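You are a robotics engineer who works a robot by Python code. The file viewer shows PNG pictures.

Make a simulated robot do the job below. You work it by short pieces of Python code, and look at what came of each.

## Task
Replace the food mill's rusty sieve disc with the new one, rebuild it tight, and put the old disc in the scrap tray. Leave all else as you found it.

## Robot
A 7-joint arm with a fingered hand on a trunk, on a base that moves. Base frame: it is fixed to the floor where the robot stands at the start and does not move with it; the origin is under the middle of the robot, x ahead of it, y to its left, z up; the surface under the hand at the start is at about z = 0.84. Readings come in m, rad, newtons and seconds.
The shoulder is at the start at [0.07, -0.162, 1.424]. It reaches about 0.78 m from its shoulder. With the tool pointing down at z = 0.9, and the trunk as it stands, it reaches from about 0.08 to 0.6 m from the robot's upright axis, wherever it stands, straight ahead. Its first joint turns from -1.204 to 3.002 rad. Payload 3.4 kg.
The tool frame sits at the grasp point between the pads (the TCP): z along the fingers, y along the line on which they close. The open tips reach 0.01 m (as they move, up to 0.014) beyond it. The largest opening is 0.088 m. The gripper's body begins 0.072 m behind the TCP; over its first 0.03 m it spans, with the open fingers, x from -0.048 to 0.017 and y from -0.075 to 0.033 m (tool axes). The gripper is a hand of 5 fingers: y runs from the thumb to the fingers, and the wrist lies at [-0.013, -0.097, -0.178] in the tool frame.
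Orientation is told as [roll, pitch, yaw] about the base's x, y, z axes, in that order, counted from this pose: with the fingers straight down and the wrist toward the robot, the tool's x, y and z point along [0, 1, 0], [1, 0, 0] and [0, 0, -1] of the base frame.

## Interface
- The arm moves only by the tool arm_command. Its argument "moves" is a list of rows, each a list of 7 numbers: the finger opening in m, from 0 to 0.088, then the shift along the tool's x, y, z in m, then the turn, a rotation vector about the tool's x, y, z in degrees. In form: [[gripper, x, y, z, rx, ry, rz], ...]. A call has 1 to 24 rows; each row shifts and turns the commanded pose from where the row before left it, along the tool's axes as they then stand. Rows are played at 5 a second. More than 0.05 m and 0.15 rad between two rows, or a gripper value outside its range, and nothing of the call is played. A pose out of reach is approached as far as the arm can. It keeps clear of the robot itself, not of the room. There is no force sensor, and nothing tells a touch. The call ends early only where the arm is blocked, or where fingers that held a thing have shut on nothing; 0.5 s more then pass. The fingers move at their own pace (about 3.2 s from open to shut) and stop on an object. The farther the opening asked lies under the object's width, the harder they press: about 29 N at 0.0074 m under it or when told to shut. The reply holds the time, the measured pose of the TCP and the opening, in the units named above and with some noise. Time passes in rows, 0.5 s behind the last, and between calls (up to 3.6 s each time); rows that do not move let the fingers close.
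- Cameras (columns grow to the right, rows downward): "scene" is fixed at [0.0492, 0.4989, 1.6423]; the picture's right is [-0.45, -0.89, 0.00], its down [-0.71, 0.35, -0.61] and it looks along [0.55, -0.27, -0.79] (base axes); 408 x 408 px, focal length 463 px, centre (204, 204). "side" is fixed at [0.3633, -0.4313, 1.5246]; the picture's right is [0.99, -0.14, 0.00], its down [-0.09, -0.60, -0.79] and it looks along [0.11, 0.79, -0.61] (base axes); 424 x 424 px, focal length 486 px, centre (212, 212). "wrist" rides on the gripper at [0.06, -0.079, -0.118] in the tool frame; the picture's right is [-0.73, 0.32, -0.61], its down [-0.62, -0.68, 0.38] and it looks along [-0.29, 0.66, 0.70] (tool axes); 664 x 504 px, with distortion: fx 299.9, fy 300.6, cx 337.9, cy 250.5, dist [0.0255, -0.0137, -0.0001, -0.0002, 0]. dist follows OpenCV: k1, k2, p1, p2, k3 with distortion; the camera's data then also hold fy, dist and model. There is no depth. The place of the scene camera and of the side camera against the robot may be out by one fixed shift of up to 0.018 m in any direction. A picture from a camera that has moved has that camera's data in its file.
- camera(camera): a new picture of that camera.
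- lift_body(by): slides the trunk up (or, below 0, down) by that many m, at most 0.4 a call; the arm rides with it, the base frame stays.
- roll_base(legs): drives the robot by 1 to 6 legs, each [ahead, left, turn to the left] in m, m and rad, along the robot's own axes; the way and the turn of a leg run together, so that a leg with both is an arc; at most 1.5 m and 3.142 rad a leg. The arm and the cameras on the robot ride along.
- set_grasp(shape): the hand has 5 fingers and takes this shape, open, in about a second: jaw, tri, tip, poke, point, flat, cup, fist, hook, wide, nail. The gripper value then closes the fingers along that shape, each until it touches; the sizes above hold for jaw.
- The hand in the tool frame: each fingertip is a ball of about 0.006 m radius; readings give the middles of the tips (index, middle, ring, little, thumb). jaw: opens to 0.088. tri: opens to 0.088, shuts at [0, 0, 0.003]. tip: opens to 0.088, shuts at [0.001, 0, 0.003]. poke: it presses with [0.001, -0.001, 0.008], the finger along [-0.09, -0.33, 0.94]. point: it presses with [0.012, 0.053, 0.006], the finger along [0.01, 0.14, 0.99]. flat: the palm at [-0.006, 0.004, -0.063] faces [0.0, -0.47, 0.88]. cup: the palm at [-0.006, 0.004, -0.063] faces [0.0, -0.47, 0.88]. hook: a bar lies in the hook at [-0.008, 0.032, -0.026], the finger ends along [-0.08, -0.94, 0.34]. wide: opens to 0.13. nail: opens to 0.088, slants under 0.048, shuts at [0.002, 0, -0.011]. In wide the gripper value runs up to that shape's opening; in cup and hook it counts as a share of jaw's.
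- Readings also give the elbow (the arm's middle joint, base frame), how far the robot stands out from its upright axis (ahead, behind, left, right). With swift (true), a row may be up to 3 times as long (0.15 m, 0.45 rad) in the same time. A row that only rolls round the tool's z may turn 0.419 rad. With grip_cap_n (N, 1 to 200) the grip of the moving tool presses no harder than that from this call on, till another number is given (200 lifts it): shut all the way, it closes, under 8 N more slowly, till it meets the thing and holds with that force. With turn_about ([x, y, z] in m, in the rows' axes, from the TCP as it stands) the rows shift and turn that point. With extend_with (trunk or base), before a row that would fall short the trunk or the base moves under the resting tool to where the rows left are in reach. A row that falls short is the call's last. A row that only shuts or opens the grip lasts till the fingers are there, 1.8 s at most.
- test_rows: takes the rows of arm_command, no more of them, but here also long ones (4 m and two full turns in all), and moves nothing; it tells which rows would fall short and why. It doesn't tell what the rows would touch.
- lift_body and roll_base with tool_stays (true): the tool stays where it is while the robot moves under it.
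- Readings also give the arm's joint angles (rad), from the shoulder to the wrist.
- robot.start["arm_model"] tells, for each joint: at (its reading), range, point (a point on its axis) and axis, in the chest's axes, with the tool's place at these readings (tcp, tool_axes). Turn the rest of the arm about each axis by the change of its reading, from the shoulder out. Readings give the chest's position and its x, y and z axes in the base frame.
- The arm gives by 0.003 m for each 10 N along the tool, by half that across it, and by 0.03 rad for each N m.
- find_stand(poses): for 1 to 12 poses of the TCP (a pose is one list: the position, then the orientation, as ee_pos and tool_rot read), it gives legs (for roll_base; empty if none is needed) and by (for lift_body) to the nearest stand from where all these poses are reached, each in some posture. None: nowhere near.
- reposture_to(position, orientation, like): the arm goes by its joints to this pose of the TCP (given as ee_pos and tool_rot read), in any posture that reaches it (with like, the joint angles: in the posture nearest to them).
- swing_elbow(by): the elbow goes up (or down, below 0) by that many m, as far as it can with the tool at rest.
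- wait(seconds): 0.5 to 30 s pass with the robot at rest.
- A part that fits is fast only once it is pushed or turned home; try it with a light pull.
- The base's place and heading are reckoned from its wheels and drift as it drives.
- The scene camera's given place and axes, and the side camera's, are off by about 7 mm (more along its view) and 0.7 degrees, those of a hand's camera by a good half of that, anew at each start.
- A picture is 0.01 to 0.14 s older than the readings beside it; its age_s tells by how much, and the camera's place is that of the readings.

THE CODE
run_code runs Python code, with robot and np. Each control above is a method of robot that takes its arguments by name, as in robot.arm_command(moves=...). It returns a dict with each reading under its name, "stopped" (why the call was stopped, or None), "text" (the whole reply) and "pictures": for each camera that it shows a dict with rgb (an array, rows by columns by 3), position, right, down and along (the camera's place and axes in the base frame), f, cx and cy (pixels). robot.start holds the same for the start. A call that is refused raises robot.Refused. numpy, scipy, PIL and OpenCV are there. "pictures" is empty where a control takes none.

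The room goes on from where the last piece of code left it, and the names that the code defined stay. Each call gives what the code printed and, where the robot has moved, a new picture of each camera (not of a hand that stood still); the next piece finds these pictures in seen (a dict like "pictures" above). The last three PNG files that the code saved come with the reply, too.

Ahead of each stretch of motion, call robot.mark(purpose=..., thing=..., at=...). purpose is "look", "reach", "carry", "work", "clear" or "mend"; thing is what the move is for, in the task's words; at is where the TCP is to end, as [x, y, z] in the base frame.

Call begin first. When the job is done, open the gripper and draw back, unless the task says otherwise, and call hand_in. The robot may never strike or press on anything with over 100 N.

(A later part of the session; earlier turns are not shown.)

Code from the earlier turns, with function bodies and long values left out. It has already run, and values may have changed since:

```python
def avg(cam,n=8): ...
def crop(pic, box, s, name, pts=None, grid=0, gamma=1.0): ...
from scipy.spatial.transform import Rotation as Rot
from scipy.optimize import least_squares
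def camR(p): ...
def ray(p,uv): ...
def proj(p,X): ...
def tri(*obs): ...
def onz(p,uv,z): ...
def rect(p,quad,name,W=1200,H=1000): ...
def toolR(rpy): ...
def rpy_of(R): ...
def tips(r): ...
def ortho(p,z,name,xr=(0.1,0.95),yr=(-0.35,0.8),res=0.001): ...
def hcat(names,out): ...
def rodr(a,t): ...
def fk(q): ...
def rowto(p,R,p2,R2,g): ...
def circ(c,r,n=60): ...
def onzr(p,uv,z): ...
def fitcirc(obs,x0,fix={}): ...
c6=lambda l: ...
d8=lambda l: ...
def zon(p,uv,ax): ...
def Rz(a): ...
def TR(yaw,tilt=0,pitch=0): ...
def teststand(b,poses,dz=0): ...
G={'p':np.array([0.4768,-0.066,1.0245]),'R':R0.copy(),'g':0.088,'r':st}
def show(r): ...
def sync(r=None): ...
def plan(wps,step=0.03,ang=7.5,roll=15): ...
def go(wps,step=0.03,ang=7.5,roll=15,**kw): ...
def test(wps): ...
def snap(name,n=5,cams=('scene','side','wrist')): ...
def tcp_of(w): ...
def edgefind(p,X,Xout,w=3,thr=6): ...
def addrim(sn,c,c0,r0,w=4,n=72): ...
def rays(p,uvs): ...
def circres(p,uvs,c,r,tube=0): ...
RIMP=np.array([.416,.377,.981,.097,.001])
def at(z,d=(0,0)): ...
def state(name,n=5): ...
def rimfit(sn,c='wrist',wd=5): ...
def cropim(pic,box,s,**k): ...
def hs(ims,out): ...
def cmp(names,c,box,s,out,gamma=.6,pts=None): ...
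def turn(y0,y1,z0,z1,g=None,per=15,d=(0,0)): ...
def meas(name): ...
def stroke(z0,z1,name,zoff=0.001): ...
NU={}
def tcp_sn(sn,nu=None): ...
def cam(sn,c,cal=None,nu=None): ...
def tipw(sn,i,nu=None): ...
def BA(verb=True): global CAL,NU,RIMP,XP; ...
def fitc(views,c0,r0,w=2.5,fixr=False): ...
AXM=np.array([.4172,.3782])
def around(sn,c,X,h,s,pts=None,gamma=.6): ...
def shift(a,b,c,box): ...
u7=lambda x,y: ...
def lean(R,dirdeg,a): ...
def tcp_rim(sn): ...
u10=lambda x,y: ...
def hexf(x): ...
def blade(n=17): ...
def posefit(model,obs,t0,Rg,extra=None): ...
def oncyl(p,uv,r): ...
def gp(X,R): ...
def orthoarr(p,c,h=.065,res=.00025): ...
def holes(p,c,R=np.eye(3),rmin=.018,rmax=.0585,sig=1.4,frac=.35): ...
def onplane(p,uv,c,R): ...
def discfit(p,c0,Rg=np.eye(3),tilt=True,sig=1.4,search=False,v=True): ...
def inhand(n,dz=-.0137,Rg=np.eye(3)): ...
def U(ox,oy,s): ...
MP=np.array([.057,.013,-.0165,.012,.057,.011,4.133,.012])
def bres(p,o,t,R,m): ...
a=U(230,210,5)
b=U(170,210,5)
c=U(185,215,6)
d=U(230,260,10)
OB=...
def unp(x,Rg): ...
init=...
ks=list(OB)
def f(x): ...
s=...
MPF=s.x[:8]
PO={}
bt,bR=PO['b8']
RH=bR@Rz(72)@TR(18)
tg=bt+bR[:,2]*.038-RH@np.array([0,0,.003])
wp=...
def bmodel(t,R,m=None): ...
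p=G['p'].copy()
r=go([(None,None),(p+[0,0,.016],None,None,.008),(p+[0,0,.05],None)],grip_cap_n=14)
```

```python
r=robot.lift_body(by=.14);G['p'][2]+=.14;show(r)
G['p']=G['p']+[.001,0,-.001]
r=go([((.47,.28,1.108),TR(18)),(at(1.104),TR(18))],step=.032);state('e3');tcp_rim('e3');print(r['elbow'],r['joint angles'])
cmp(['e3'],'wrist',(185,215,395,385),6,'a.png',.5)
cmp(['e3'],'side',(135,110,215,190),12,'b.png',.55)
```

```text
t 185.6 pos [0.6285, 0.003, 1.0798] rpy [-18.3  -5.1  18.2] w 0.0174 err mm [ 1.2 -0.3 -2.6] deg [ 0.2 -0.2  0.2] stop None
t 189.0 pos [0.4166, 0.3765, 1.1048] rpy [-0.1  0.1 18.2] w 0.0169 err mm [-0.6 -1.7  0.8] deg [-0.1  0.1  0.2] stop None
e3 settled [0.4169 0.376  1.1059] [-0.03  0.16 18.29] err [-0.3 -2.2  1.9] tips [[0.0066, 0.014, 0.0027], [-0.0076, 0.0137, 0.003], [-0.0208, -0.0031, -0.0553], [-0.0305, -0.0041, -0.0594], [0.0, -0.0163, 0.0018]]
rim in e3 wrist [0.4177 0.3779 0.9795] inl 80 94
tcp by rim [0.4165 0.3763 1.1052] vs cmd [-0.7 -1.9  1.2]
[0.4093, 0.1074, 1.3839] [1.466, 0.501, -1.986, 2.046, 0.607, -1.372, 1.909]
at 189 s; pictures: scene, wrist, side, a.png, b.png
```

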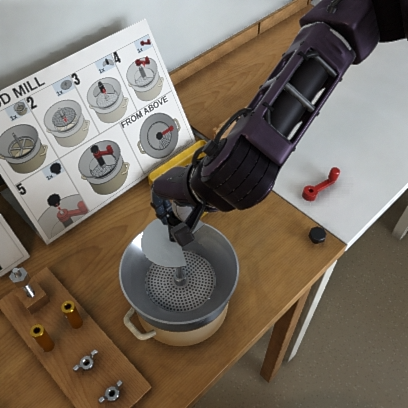

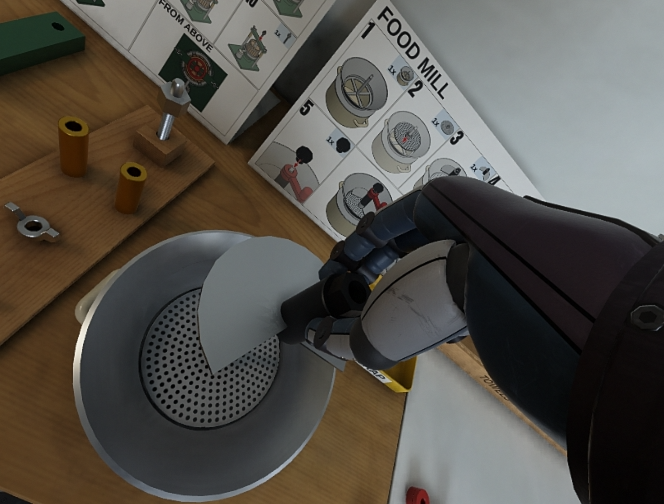

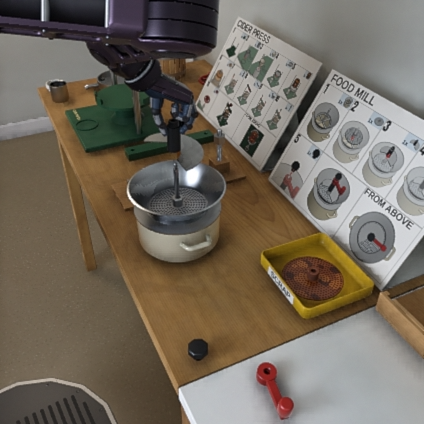

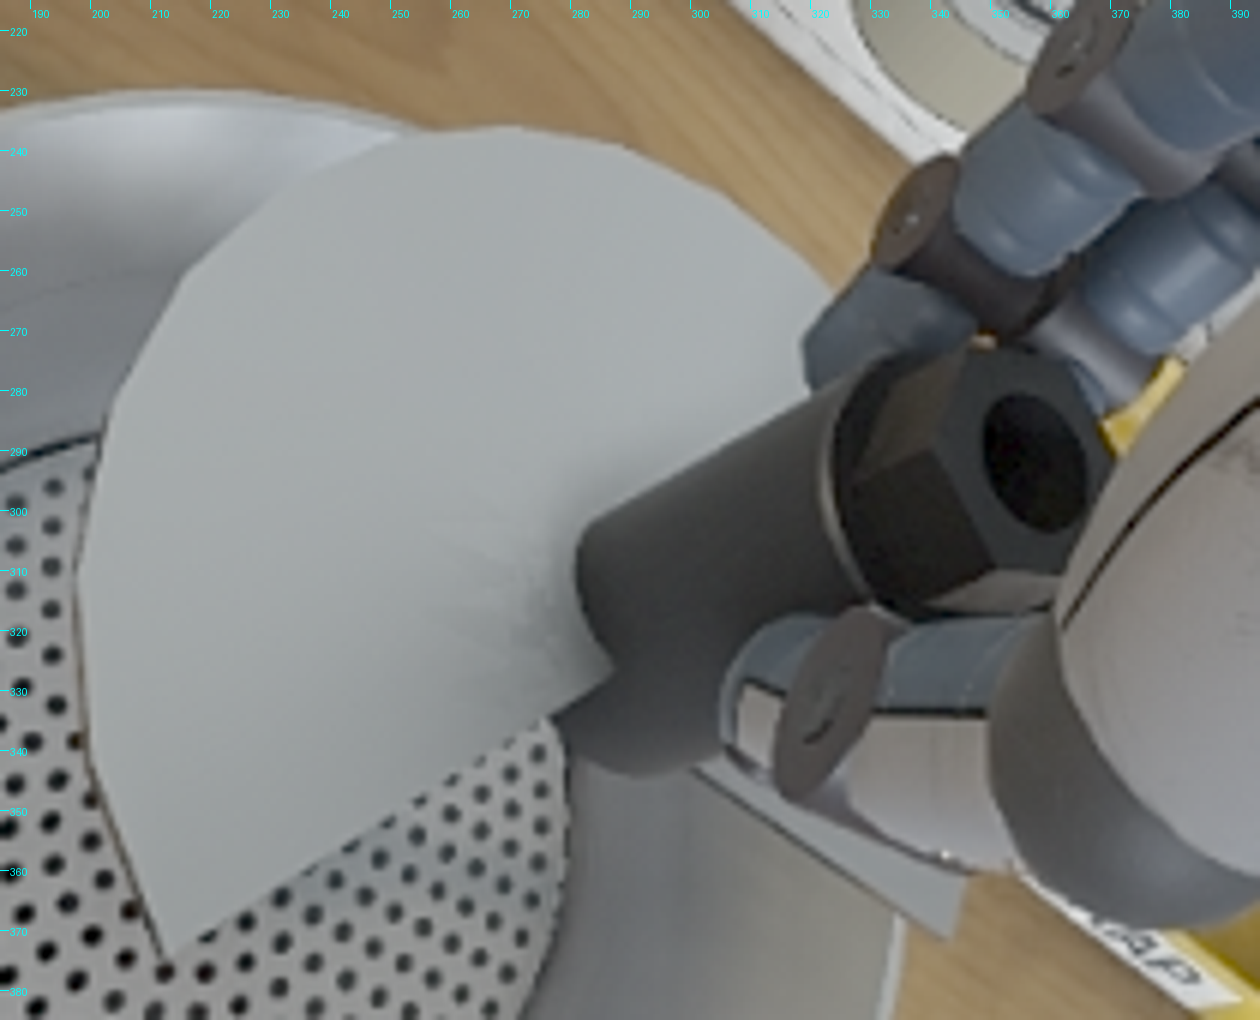

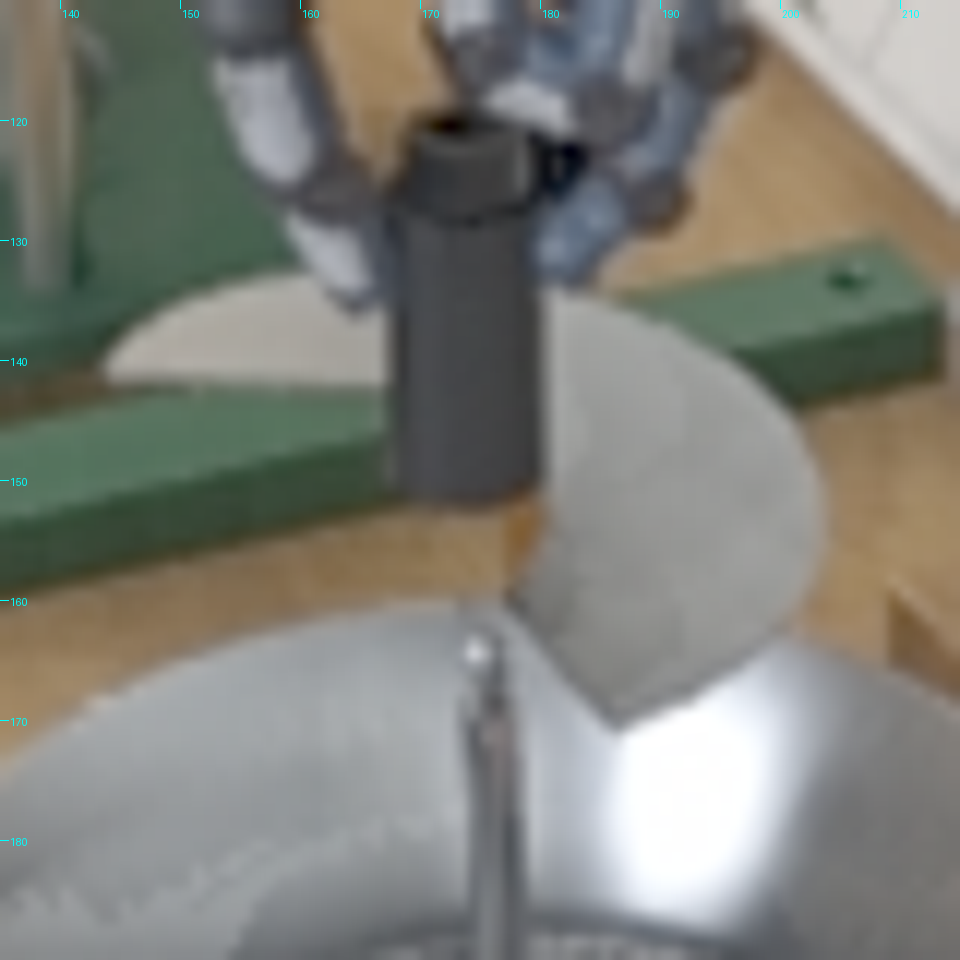

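```python
NU['e3']=np.r_[RIMP[:3]-rimfit('e3'),0,0,0]
c=U(185,215,6);sd12=U(135,110,12)
ow={'hi':c((168,958)),'lo':c((949,941)),'top':c((1036,462)),'hii':c((615,670)),'sl':c((610,510),(850,378),(670,771),(715,760)),'edge':c((94,770),(78,578),(110,405),(185,272),(290,180),(510,125),(622,145),(720,193)),'botc':c((580,755),(615,774))}
os_={'hi':sd12((103,378)),'lo':sd12((618,735)),'loi':sd12((505,602)),'sl':sd12((388,320),(390,470),(543,310),(546,470))}
def bfit(obs,t0,Rg):
    f=lambda x:np.concatenate([bres(p,o,*unp(x,Rg),MPF)/.5 for p,o in obs])
    s=least_squares(f,np.r_[t0,0,0,0],x_scale=.001,loss='soft_l1');t,R=unp(s.x,Rg)
    print('blade',t.round(4),'yaw',np.degrees(np.arctan2(R[1,0],R[0,0])).round(1),'tilt',np.degrees(np.arcsin(R[:2,2])).round(1),'res',np.abs(s.fun).mean().round(2));return t,R
bfit([(cam('e3','wrist'),ow)],at(1.063),Rz(-72))
bt,bR=bfit([(cam('e3','wrist'),ow),(cam('e3','side'),os_)],at(1.063),Rz(-72))
print(proj(cam('e3','side'),[at(1.031),at(1.0),at(1.063)]), onz(cam('b0','wrist'),u10(1003,462),1.0315))
```

```text
rim in e3 wrist [0.4177 0.3779 0.9795] inl 80 94
blade [0.4152 0.3763 1.0635] yaw -71.1 tilt [1.2 0.2] res 0.31
blade [0.4154 0.3763 1.0632] yaw -71.1 tilt [1.1 0.1] res 0.54
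[[175.57095236 163.30699641]
 [176.25724053 176.87727993]
 [174.83268113 148.70882873]] [0.4177 0.3781 1.0315]
at 189 s; pictures: none, as the robot has not moved
```

```python
def target(sn,t,R,t2,R2):
    tt,RR=tcp_sn(sn);D=R2@R.T
    return G['p']+(t2+D@(tt-t)-tt),D@G['R']
p2,R2=target('e3',bt,bR,at(1.034,(.0002,.0001)),Rz(-72))
r=go([(p2+[0,0,.012],R2,None,.009),(p2,None,None,.004)]);state('e4');t=tcp_rim('e4');NU['e4']=np.r_[t-tcp_sn('e4')[0],0,0,0]
print(shift('e3','e4','wrist',(283,280,350,325)))
bt,bR=bfit([(cam('e4','wrist'),ow)],at(1.034),Rz(-72))
cmp(['e4'],'side',(150,125,205,190),14,'b.png',.55,pts=circ(at(1.034),.0128,12))
```

```text
t 190.3 pos [0.419, 0.3799, 1.0752] rpy [ 0.1 -1.2 17.2] w 0.0169 err mm [ 0.6 -0.3  0.4] deg [0.4 0.  0.2] stop None
e4 settled [0.4186 0.3806 1.0755] [ 1.000e-02 -1.030e+00  1.727e+01] err [0.1 0.5 0.7] tips [[0.0066, 0.014, 0.0027], [-0.0076, 0.0137, 0.003], [-0.0208, -0.0031, -0.0553], [-0.0305, -0.0041, -0.0594], [0.0, -0.0163, 0.0018]]
rim in e4 wrist [0.417  0.3788 0.9782] inl 69 91
tcp by rim [0.4188 0.38   1.0762] vs cmd [ 0.4 -0.1  1.3]
[ 0.03 -0.02]
blade [0.4184 0.3803 1.0345] yaw -72.1 tilt [ 0.1 -0.3] res 0.31
at 190 s; pictures: scene, wrist, side, b.png
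```

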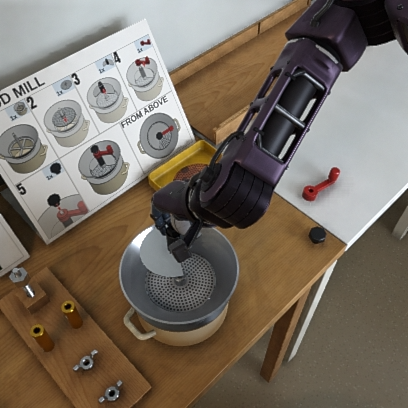

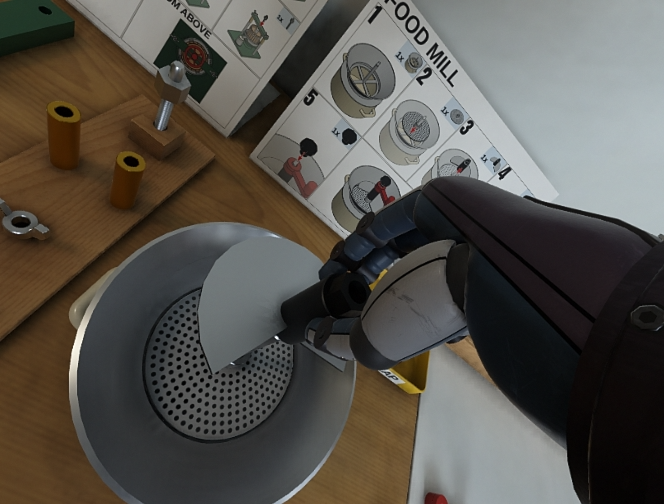

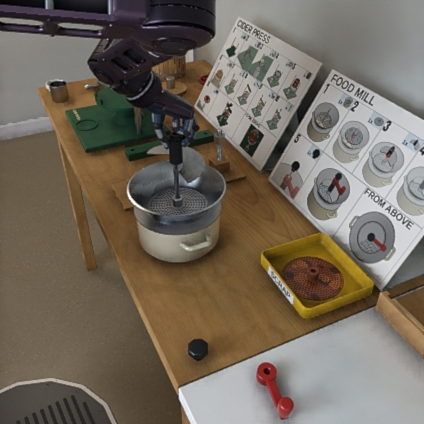

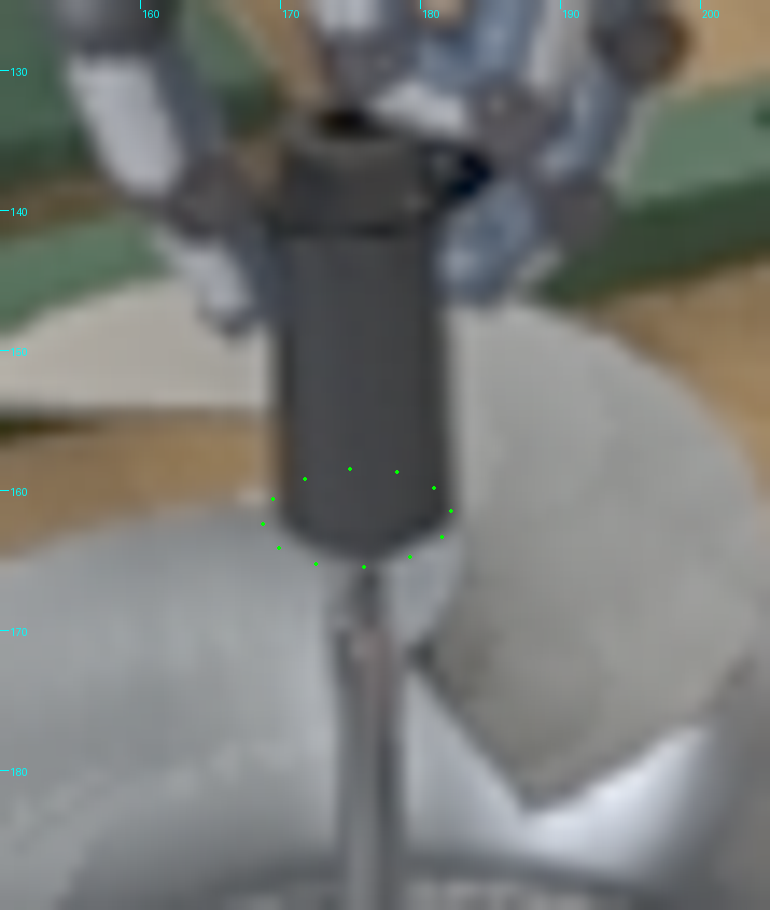

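```python
def bl(n,z):
    state(n);t=tcp_rim(n);NU[n]=np.r_[t-tcp_sn(n)[0],0,0,0];sh=shift('e3',n,'wrist',(283,280,340,325));print('in-hand px',sh)
    return bfit([(cam(n,'wrist'),ow)],at(z),Rz(-72))[0],sh
r=go([(G['p']+[-.0009,-.0015,-.0015],None)]);t,sh=bl('e5',1.033)
if np.linalg.norm(t[:2]-AXM)<.0016:
    r=go([(G['p']+[0,0,-.009],None,None,.003)]);t,sh=bl('e6',1.024)
    if t[2]<1.027 and np.abs(sh).max()<1.5:
        r=go([(G['p']+[0,0,-.012],None,None,.003)]);t,sh=bl('e7',1.012)
```

```text
t 190.7 pos [0.4187, 0.3793, 1.0726] rpy [ 0.1 -1.2 17.3] w 0.0169 err mm [ 1.2  0.6 -0.7] deg [0.4 0.  0.3] stop None
e5 settled [0.4182 0.3792 1.0749] [-0.02 -1.08 17.22] err [0.7 0.5 1.6] tips [[0.0066, 0.014, 0.0027], [-0.0076, 0.0137, 0.003], [-0.0208, -0.0031, -0.0553], [-0.0305, -0.0041, -0.0594], [0.0002, -0.0164, 0.0031]]
rim in e5 wrist [0.4176 0.3783 0.979 ] inl 73 94
tcp by rim [0.4179 0.3792 1.0748] vs cmd [0.3 0.5 1.4]
in-hand px [-0.05  0.  ]
blade [0.4174 0.3794 1.0331] yaw -72.2 tilt [ 0.  -0.2] res 0.31
t 191.7 pos [0.4176, 0.3769, 1.0651] rpy [ 0.1 -1.1 17.2] w 0.0173 err mm [ 0.1 -1.8  0.8] deg [0.3 0.1 0.2] stop None
e6 settled [0.4179 0.3777 1.0649] [ 0.04 -1.05 17.28] err [ 0.4 -0.9  0.6] tips [[0.0066, 0.014, 0.0027], [-0.0076, 0.0137, 0.003], [-0.0208, -0.0031, -0.0553], [-0.0305, -0.0041, -0.0594], [0.0002, -0.0164, 0.0031]]
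rim in e6 wrist [0.4178 0.3783 0.9781] inl 78 94
tcp by rim [0.4173 0.3776 1.0657] vs cmd [-0.2 -1.1  1.4]
in-hand px [-0.34 -0.22]
blade [0.4169 0.3779 1.024 ] yaw -72.1 tilt [ 0.1 -0.3] res 0.31
t 192.7 pos [0.4185, 0.3767, 1.0524] rpy [ 0.2 -1.1 17.4] w 0.0173 err mm [ 1.  -2.   0.1] deg [0.4 0.1 0.3] stop None
e7 settled [0.4173 0.3783 1.0533] [ 0.08 -1.08 17.27] err [-0.2 -0.4  1. ] tips [[0.0066, 0.014, 0.0027], [-0.0076, 0.0137, 0.003], [-0.0208, -0.0031, -0.0553], [-0.0305, -0.0041, -0.0594], [0.0002, -0.0164, 0.0031]]
rim in e7 wrist [0.4167 0.3795 0.9778] inl 76 90
tcp by rim [0.4179 0.377  1.0543] vs cmd [ 0.4 -1.6  2. ]
in-hand px [-0.27 -0.42]
blade [0.4174 0.3774 1.0126] yaw -72.1 tilt [ 0.1 -0.3] res 0.31
at 193 s; pictures: scene, wrist, side
```

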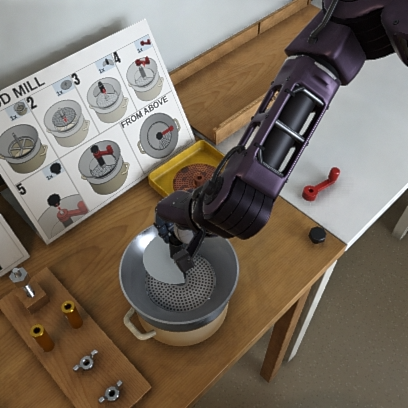

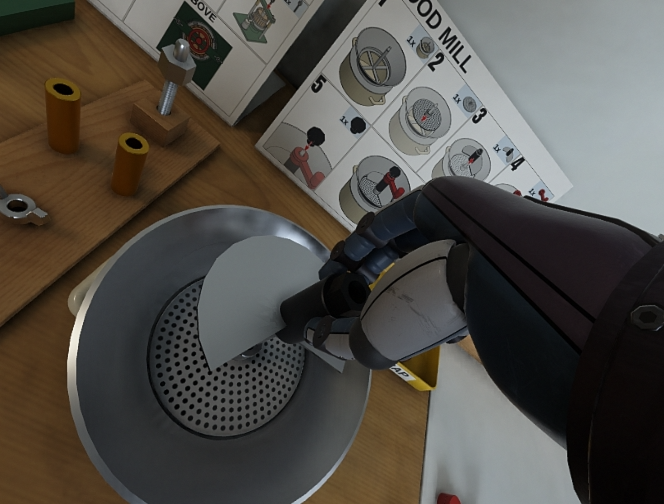

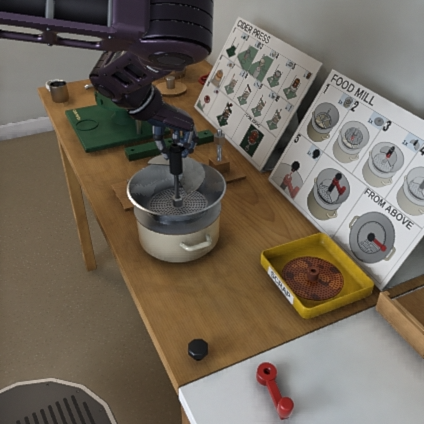

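```python
r=go([(G['p']+[0,.0004,-.048],None,None,.008)]);t,sh=bl('e8',.965)
if t[2]<.967:
    robot.mark(purpose='work',thing="food mill's blade (press onto its seat)",at=at(.9945).tolist())
    r=go([(G['p']+[0,0,.9527-t[2]-.003],None,None,.003)]);t,sh=bl('e9',.953)
    cmp(['b1','e9'],'wrist',(185,215,395,385),4,'a.png',.5)
    cmp(['b1','e9'],'side',(140,150,210,220),10,'b.png',.55)
```

```text
t 194.5 pos [0.4178, 0.3796, 1.0048] rpy [ 0.2 -1.2 17.4] w 0.0171 err mm [0.3 0.5 0.5] deg [0.4 0.  0.3] stop None
e8 settled [0.4174 0.3769 1.0034] [ 0.06 -1.13 17.26] err [-0.1 -2.2 -0.9] tips [[0.0066, 0.014, 0.0027], [-0.0076, 0.0137, 0.003], [-0.0208, -0.0031, -0.0553], [-0.0305, -0.0041, -0.0594], [0.0, -0.0176, 0.0035]]
rim in e8 wrist [0.417  0.3765 0.9773] inl 63 88
tcp by rim [0.4176 0.3786 1.0049] vs cmd [ 0.1 -0.5  0.6]
in-hand px [-0.36  0.19]
blade [0.4172 0.3789 0.9632] yaw -72.1 tilt [ 0.  -0.3] res 0.31
t 195.8 pos [0.4178, 0.3786, 0.9918] rpy [ 0.1 -1.3 17.3] w 0.018 err mm [ 0.3 -0.5  1. ] deg [ 0.3 -0.1  0.3] stop None
e9 settled [0.4184 0.3783 0.9928] [ 0.07 -1.12 17.32] err [ 0.9 -0.8  2. ] tips [[0.0066, 0.014, 0.0027], [-0.0076, 0.0137, 0.003], [-0.0208, -0.0031, -0.0553], [-0.0305, -0.0041, -0.0594], [-0.0003, -0.0174, 0.002]]
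rim in e9 wrist [0.4176 0.3785 0.9783] inl 60 82
tcp by rim [0.418  0.3779 0.9934] vs cmd [ 0.5 -1.1  2.6]
in-hand px [-0.09  0.57]
blade [0.4176 0.3783 0.9517] yaw -72.1 tilt [ 0.  -0.3] res 0.31
at 196 s; pictures: scene, wrist, side, a.png, b.png
```

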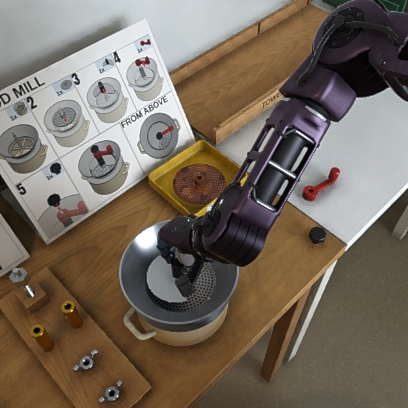

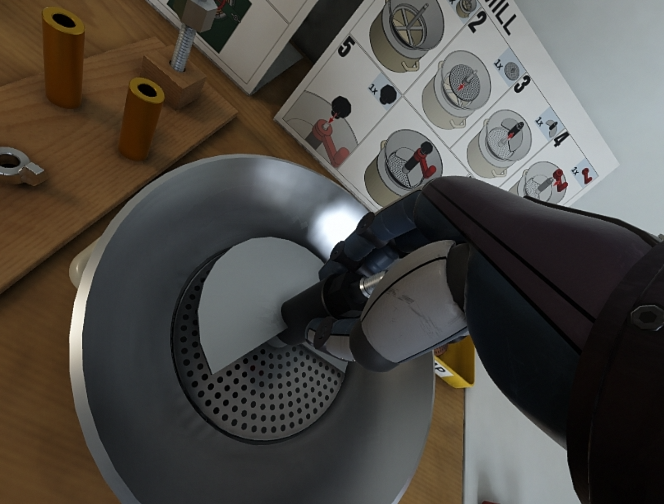

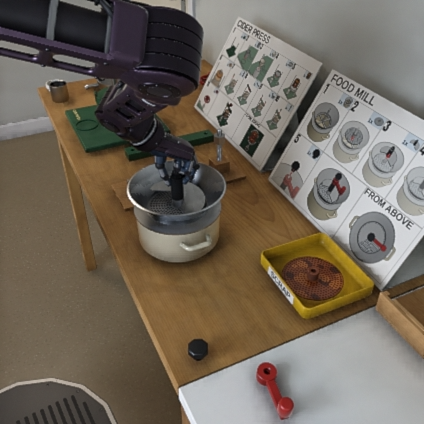

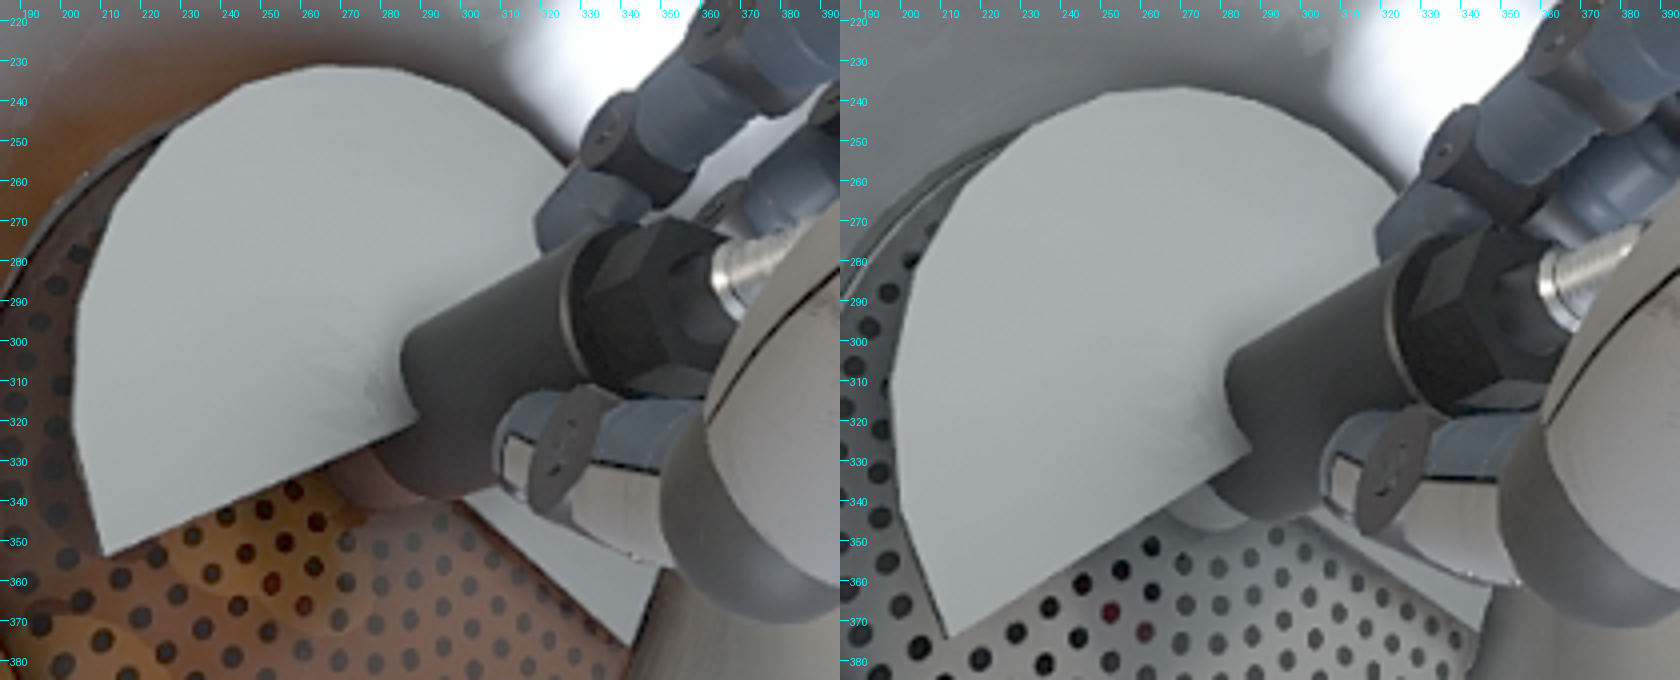

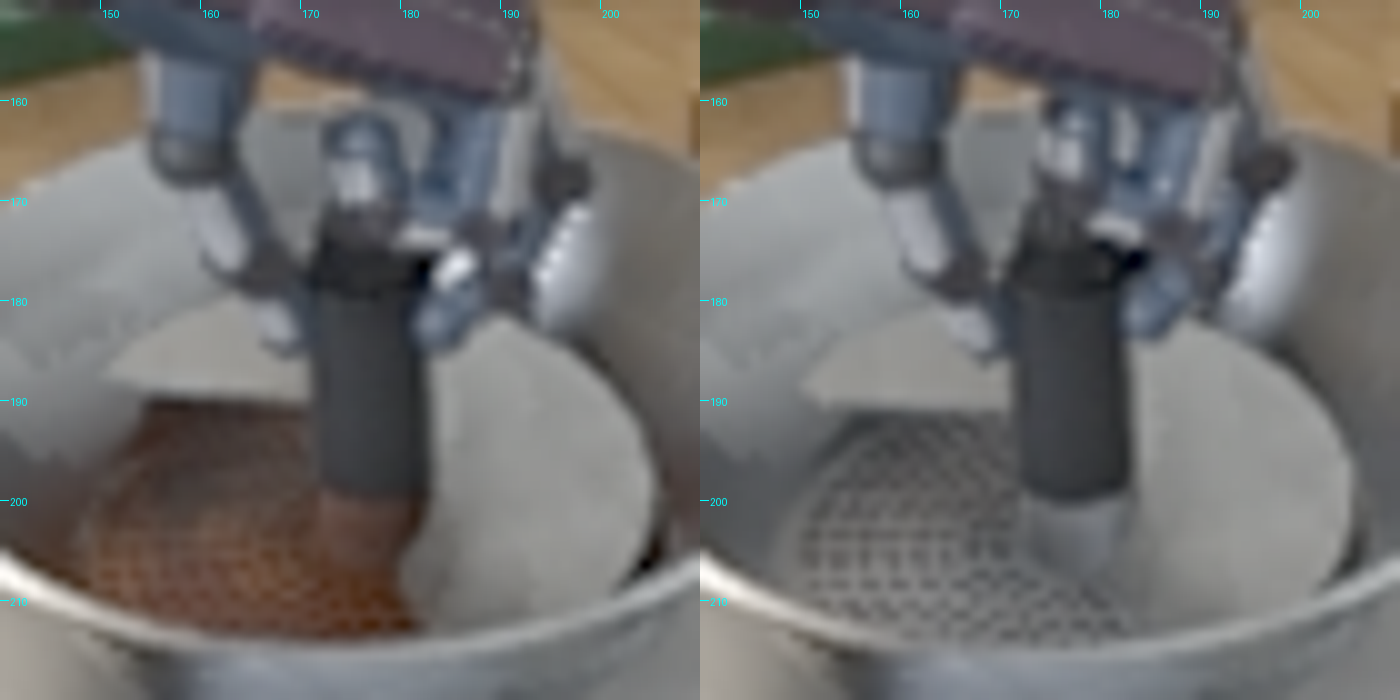

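```python
robot.mark(purpose='clear',thing="food mill's blade",at=at(1.055).tolist())
p=G['p'].copy()
r=go([(p+[0,0,.002],None,.022),(None,None,.046),(p+[0,0,.064],None,None,.021)]);state('e10');t=tcp_rim('e10');NU['e10']=np.r_[t-tcp_sn('e10')[0],0,0,0]
cmp(['e10'],'wrist',(150,250,340,410),7,'a.png',.45,pts=bmodel(at(.9525),Rz(-72)))
cmp(['c6'],'wrist',(280,250,495,410),7,'b.png',.55)
hs([around('e10',k,[.535,-.015,.855],38,10) for k in ('side','scene')],'c.png')
```

```text
t 197.8 pos [0.418, 0.3778, 1.0551] rpy [ 0.1 -1.2 17.3] w 0.0464 err mm [ 0.5 -1.3  0.3] deg [0.4 0.  0.3] stop None
e10 settled [0.4176 0.377  1.0555] [ 0.15 -1.04 17.21] err [ 0.  -2.1  0.7] tips [[0.0082, 0.0276, 0.0044], [-0.0082, 0.0293, 0.0029], [-0.021, -0.0056, -0.0468], [-0.0293, -0.0071, -0.0523], [0.0011, -0.0303, 0.0021]]
rim in e10 wrist [0.4171 0.3778 0.9789] inl 72 94
tcp by rim [0.4177 0.3774 1.0554] vs cmd [ 0.1 -1.6  0.6]
at 198 s; pictures: scene, wrist, side, a.png, b.png, c.png
```

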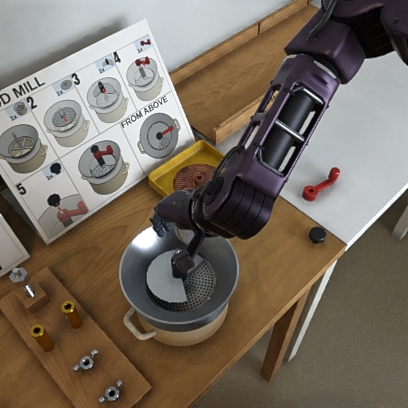

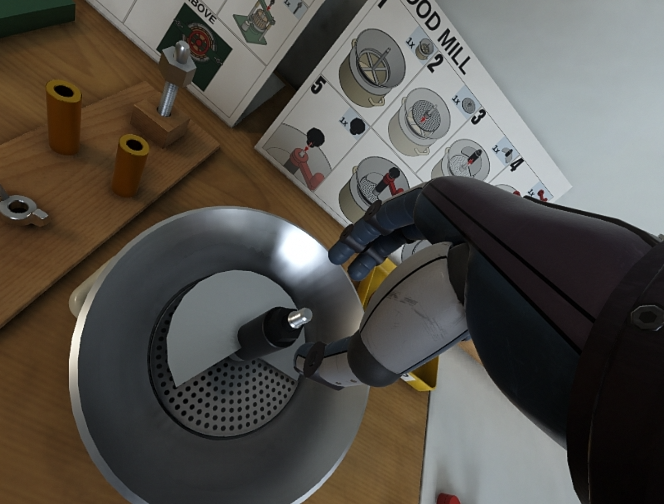

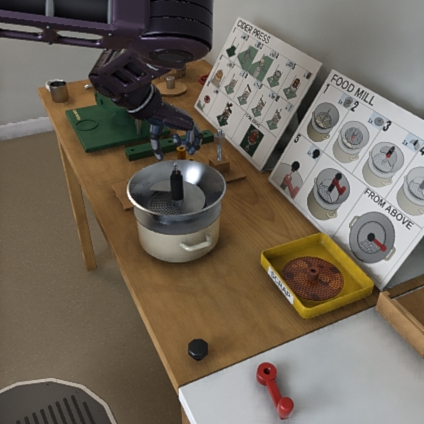

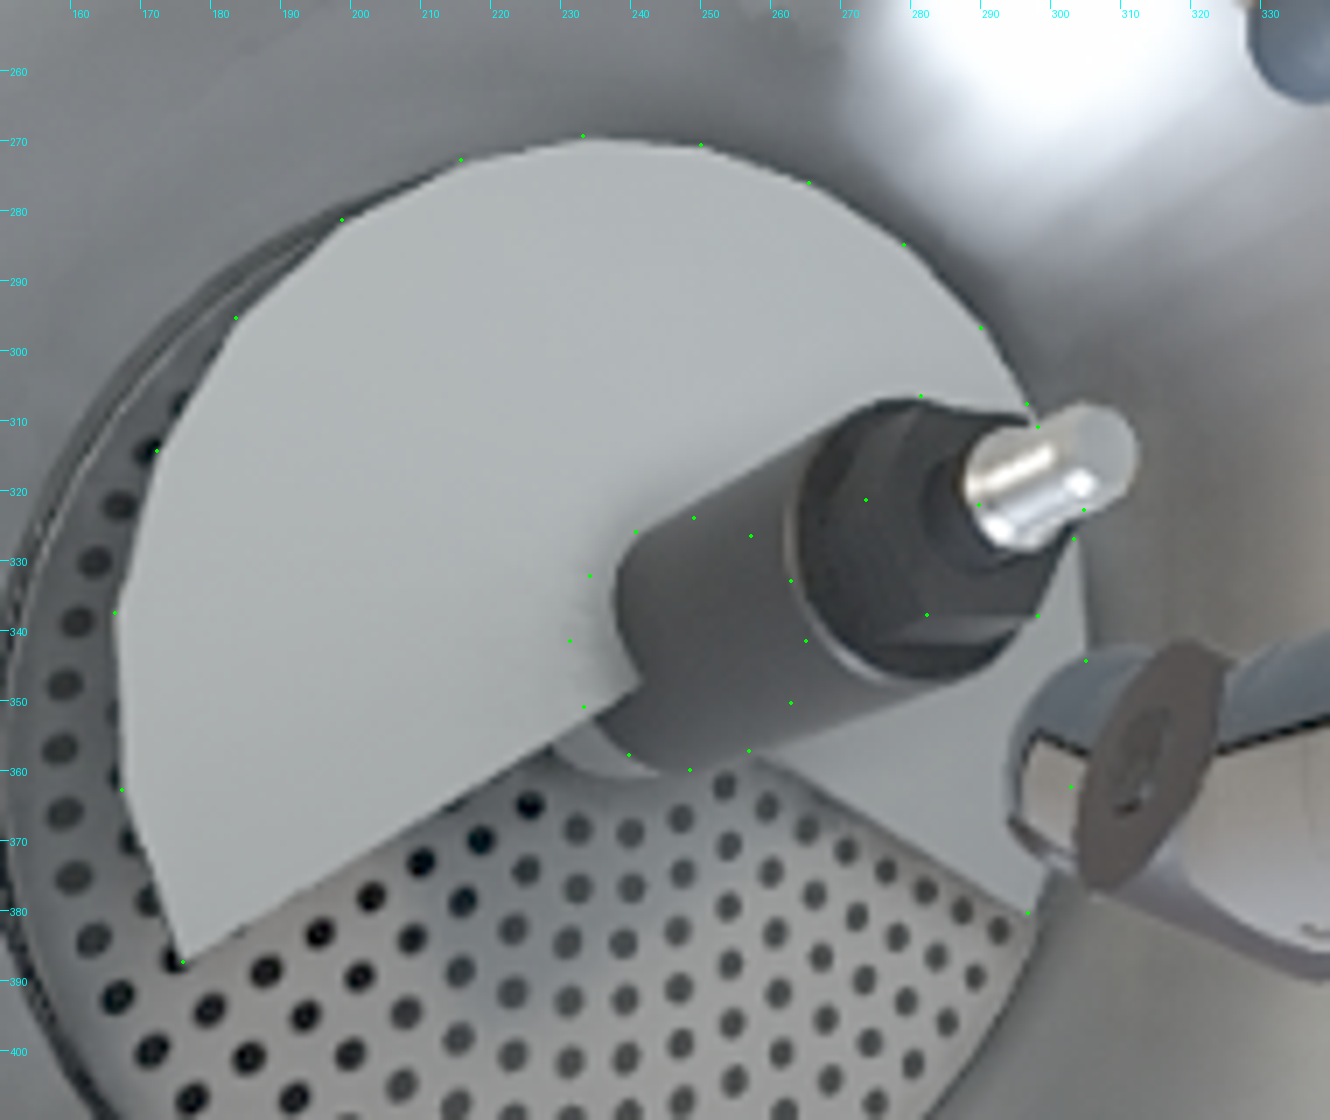

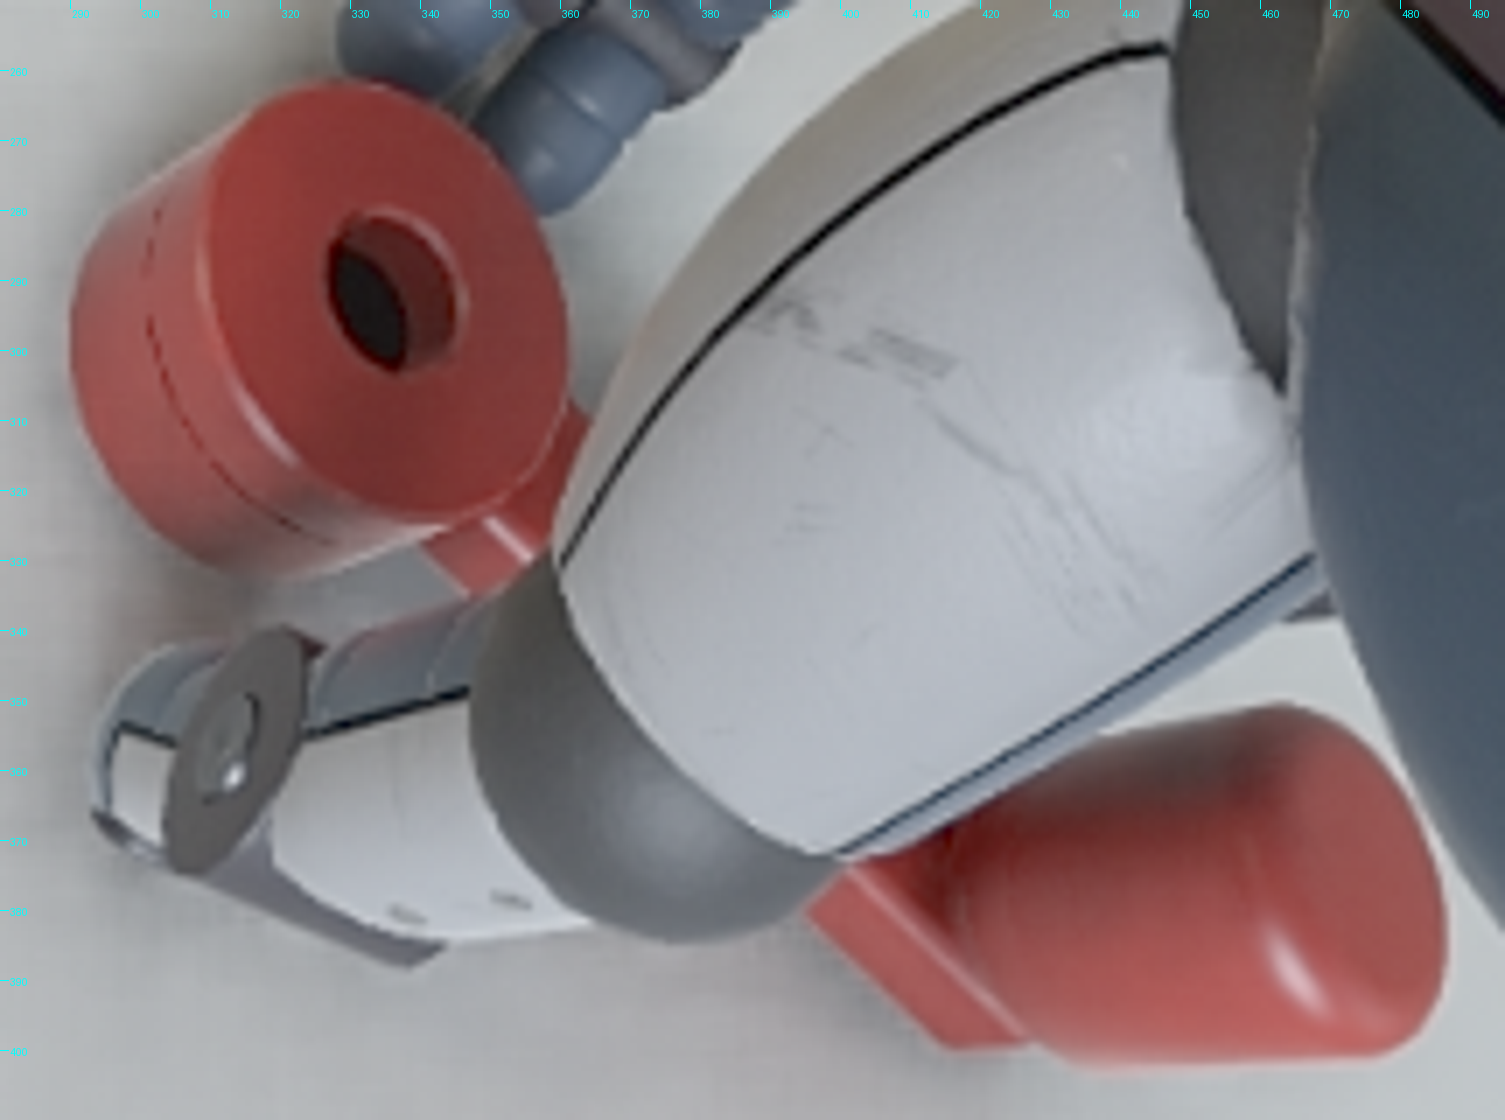

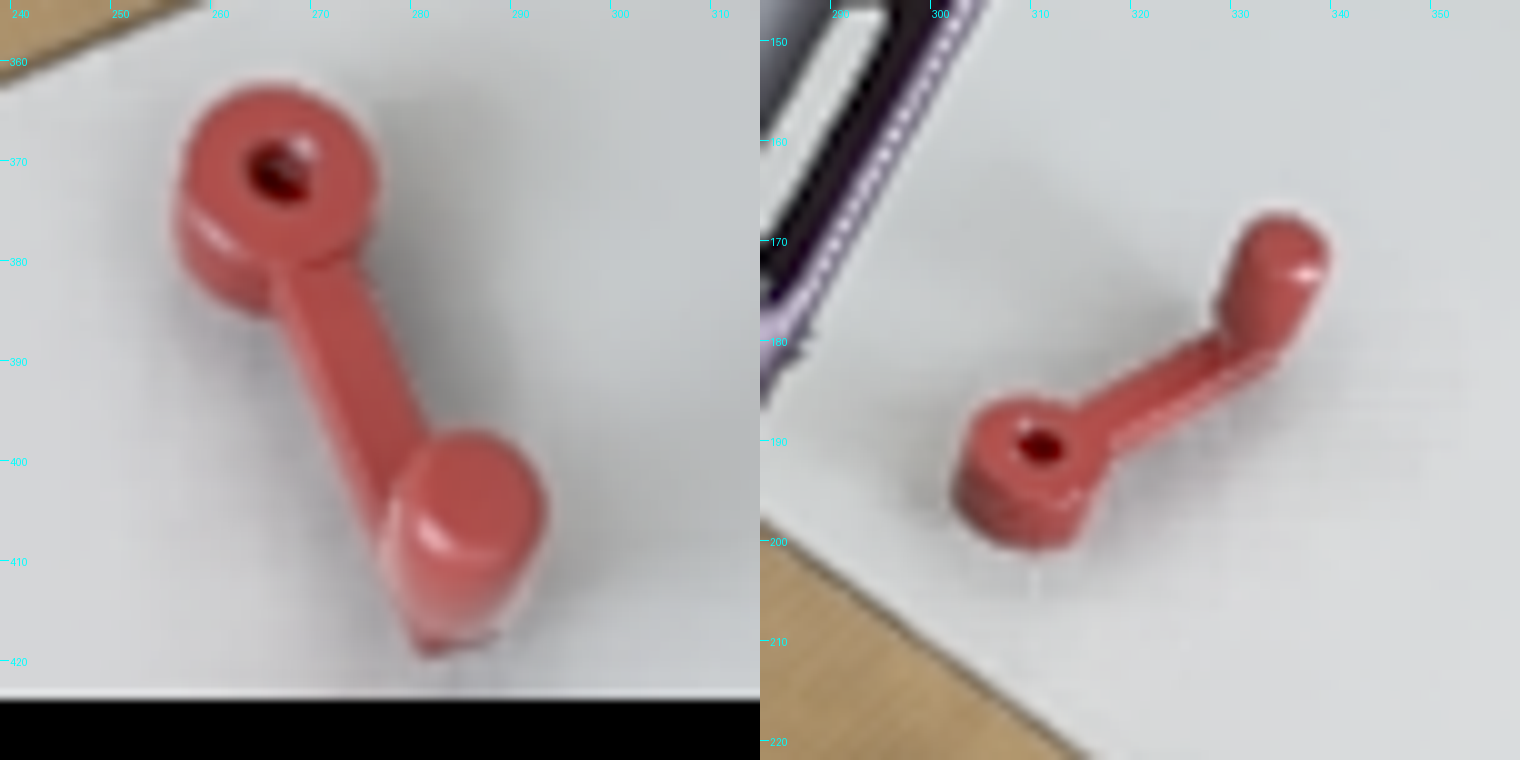

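```python
CM=np.array([.0158,.018,.07,.0095,.0225,.076,.007,.0075,.0085])  # r_hub,h,L,r_k,H,La,w,t,r_ktop
def curve(p,X,u):
    c=proj(p,X);tg=np.roll(c,-1,0)-np.roll(c,1,0);tg/=np.linalg.norm(tg,axis=1)[:,None];e=[]
    for q in u:
        i=np.argmin(np.linalg.norm(c-q,axis=1));dq=np.array(q)-c[i];e.append(dq[0]*tg[i,1]-dq[1]*tg[i,0])
    return e
def cyl(p,t,a,r,u):
    oo,d=rays(p,u);n=np.cross(d,a);n/=np.linalg.norm(n,axis=1)[:,None]; return (np.abs(n@(t-oo))-r)/np.linalg.norm(t-oo)*p['f']
def cres(p,o,t,R,m):
    W=lambda X:t+np.array(X)@R.T;e=[]
    for k,u in o.items():
        if k=='hole':e.append(proj(p,t)[0]-np.ravel(u))
        if k=='kc':e.append(proj(p,W([m[2],0,m[4]]))[0]-np.ravel(u))
        if k=='corner':e.append(proj(p,W([m[5],-m[6],-m[7]]))[0]-np.ravel(u))
        if k=='topc':e.append(curve(p,W(circ([0,0,0],m[0],240)),u))
        if k=='botc':e.append(curve(p,W(circ([0,0,-m[1]],m[0],240)),u))
        if k=='ktop':e.append(curve(p,W(circ([m[2],0,m[4]],m[8],240)),u))
        if k=='hs':e.append(cyl(p,t,R[:,2],m[0],u))
        if k=='ks':e.append(cyl(p,W([m[2],0,.01]),R[:,2],m[3],u))
    return np.concatenate(e)
a=U(280,250,7);b=U(210,240,7);c=U(370,340,8);s1=U(239,354,10);s2=U(283-76,146,10)
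NU['c3']=np.r_[RIMP[:3]-rimfit('c3'),0,0,0]
OC={'c6':[('c6','wrist',{'hole':a((395,291)),'topc':a((350,79),(450,112),(530,205),(570,340),(545,455),(480,513)),'botc':a((70,350),(85,445),(150,530),(240,577),(100,225)),'hs':a((170,165),(350,552)),'ks':a((1130,728),(1220,711),(1100,1067),(1340,1061)),'ktop':a((1350,728),(1415,815),(1447,940),(1425,1030)),'corner':a((948,1050))}),
 ('e10','side',{'hole':s1((281,170)),'topc':s1((275,83),(378,175),(205,115),(350,115)),'botc':s1((250,316),(190,275)),'kc':s1((472,495)),'corner':s1((425,660))}),
 ('e10','scene',{'hole':s2((1040,445)),'topc':s2((1030,396),(975,420)),'botc':s2((1040,551),(965,522)),'kc':s2((1285,248)),'ks':s2((1222,280),(1310,305))})],
'c3':[('c3','wrist',{'hole':b((913,371)),'topc':b((860,150),(960,185),(1030,280),(1064,410)),'botc':b((576,400),(595,510),(650,590),(610,275)),'hs':b((700,216)),'ks':c((420,155),(650,138),(480,519),(740,526)),'ktop':c((770,170),(825,260),(853,400),(825,495)),'corner':c((280,487))}),
 ('c3','side',{'hole':(173.5,141.2),'kc':(182.8,150.2),'corner':(180,169.8)})]}
init={'c6':(np.array([.53,.016,.859]),lean(Rz(-80),-80,7)),'c3':(np.array([.4165,.3795,1.078]),Rz(-80))};ks=list(OC)
def f(x):
    m=x[:9];e=[(m-CM)/.002]
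    for i,k in enumerate(ks):
        t,R=unp(x[9+6*i:],init[k][1])
        for sn,cn,o in OC[k]:
            p=cam(sn,cn)
            if sn=='e10': p['position']=p['position']+(x[-6:-3] if cn=='side' else x[-3:])
            e.append(cres(p,o,t,R,m)/.5)
    e.append(x[-6:]/.002);return np.concatenate(e)
s=least_squares(f,np.r_[CM,np.concatenate([np.r_[init[k][0],0,0,0] for k in ks]),np.zeros(6)],x_scale=.001,loss='soft_l1')
CMF=s.x[:9];print(CMF.round(4),np.abs(s.fun).mean(),np.abs(s.fun).max(),s.x[-6:].round(4))
for i,k in enumerate(ks):
    t,R=unp(s.x[9+6*i:],init[k][1]);PO[k]=(t,R);tt,RR=tcp_sn(k)
    print(k,t.round(4),'yaw',np.degrees(np.arctan2(R[1,0],R[0,0])).round(1),'tilt',np.degrees(np.arcsin(R[:2,2])).round(1),'in tool',(RR.T@(t-tt)*1000).round(1),np.degrees(RR.T@R[:,2]).round(1))
```

```text
rim in c3 wrist [0.4163 0.3788 0.9789] inl 60 99
[0.0156 0.0181 0.0673 0.0108 0.0277 0.074  0.0067 0.0098 0.0099] 0.4795156687477125 2.5836557060370855 [ 0.0013 -0.0019  0.0001  0.0005  0.0001  0.0007]
c6 [0.5282 0.0178 0.8598] yaw -79.6 tilt [ 0.2 -6.8] in tool [ 5.3  0.  -8. ] [  0.7  -0.9 -57.3]
c3 [0.4158 0.3799 1.0785] yaw -80.4 tilt [ 1.5 -5.6] in tool [ 3.3  0.8 -8.1] [ -5.6  -0.3 -57. ]
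at 198 s; pictures: none, as the robot has not moved
```

```python
def cmodel(t,R,m=None):
    m=CMF if m is None else m
    return t+np.vstack([circ([0,0,0],m[0],16),circ([0,0,-m[1]],m[0],16),circ([m[2],0,m[4]],m[8],12),[[m[5],-m[6],-m[7]],[m[5],m[6],-m[7]]]])@R.T
pts=cmodel(at(1.0195),Rz(-72))
hs([around('above','side',at(1.02,(.01,-.03)),30,14,pts),around('start','scene',at(1.02,(.01,-.03)),35,12,pts)],'a.png')
cmp(['k4'],'wrist',(135,230,330,360),7,'b.png',.55,pts=cmodel(at(1.0195),Rz(-70)))
cmp(['k3'],'wrist',(150,270,330,504),5,'c.png',.55,pts=cmodel(at(1.0195),Rz(-70)))
```

```text
at 198 s; pictures: a.png, b.png, c.png
```

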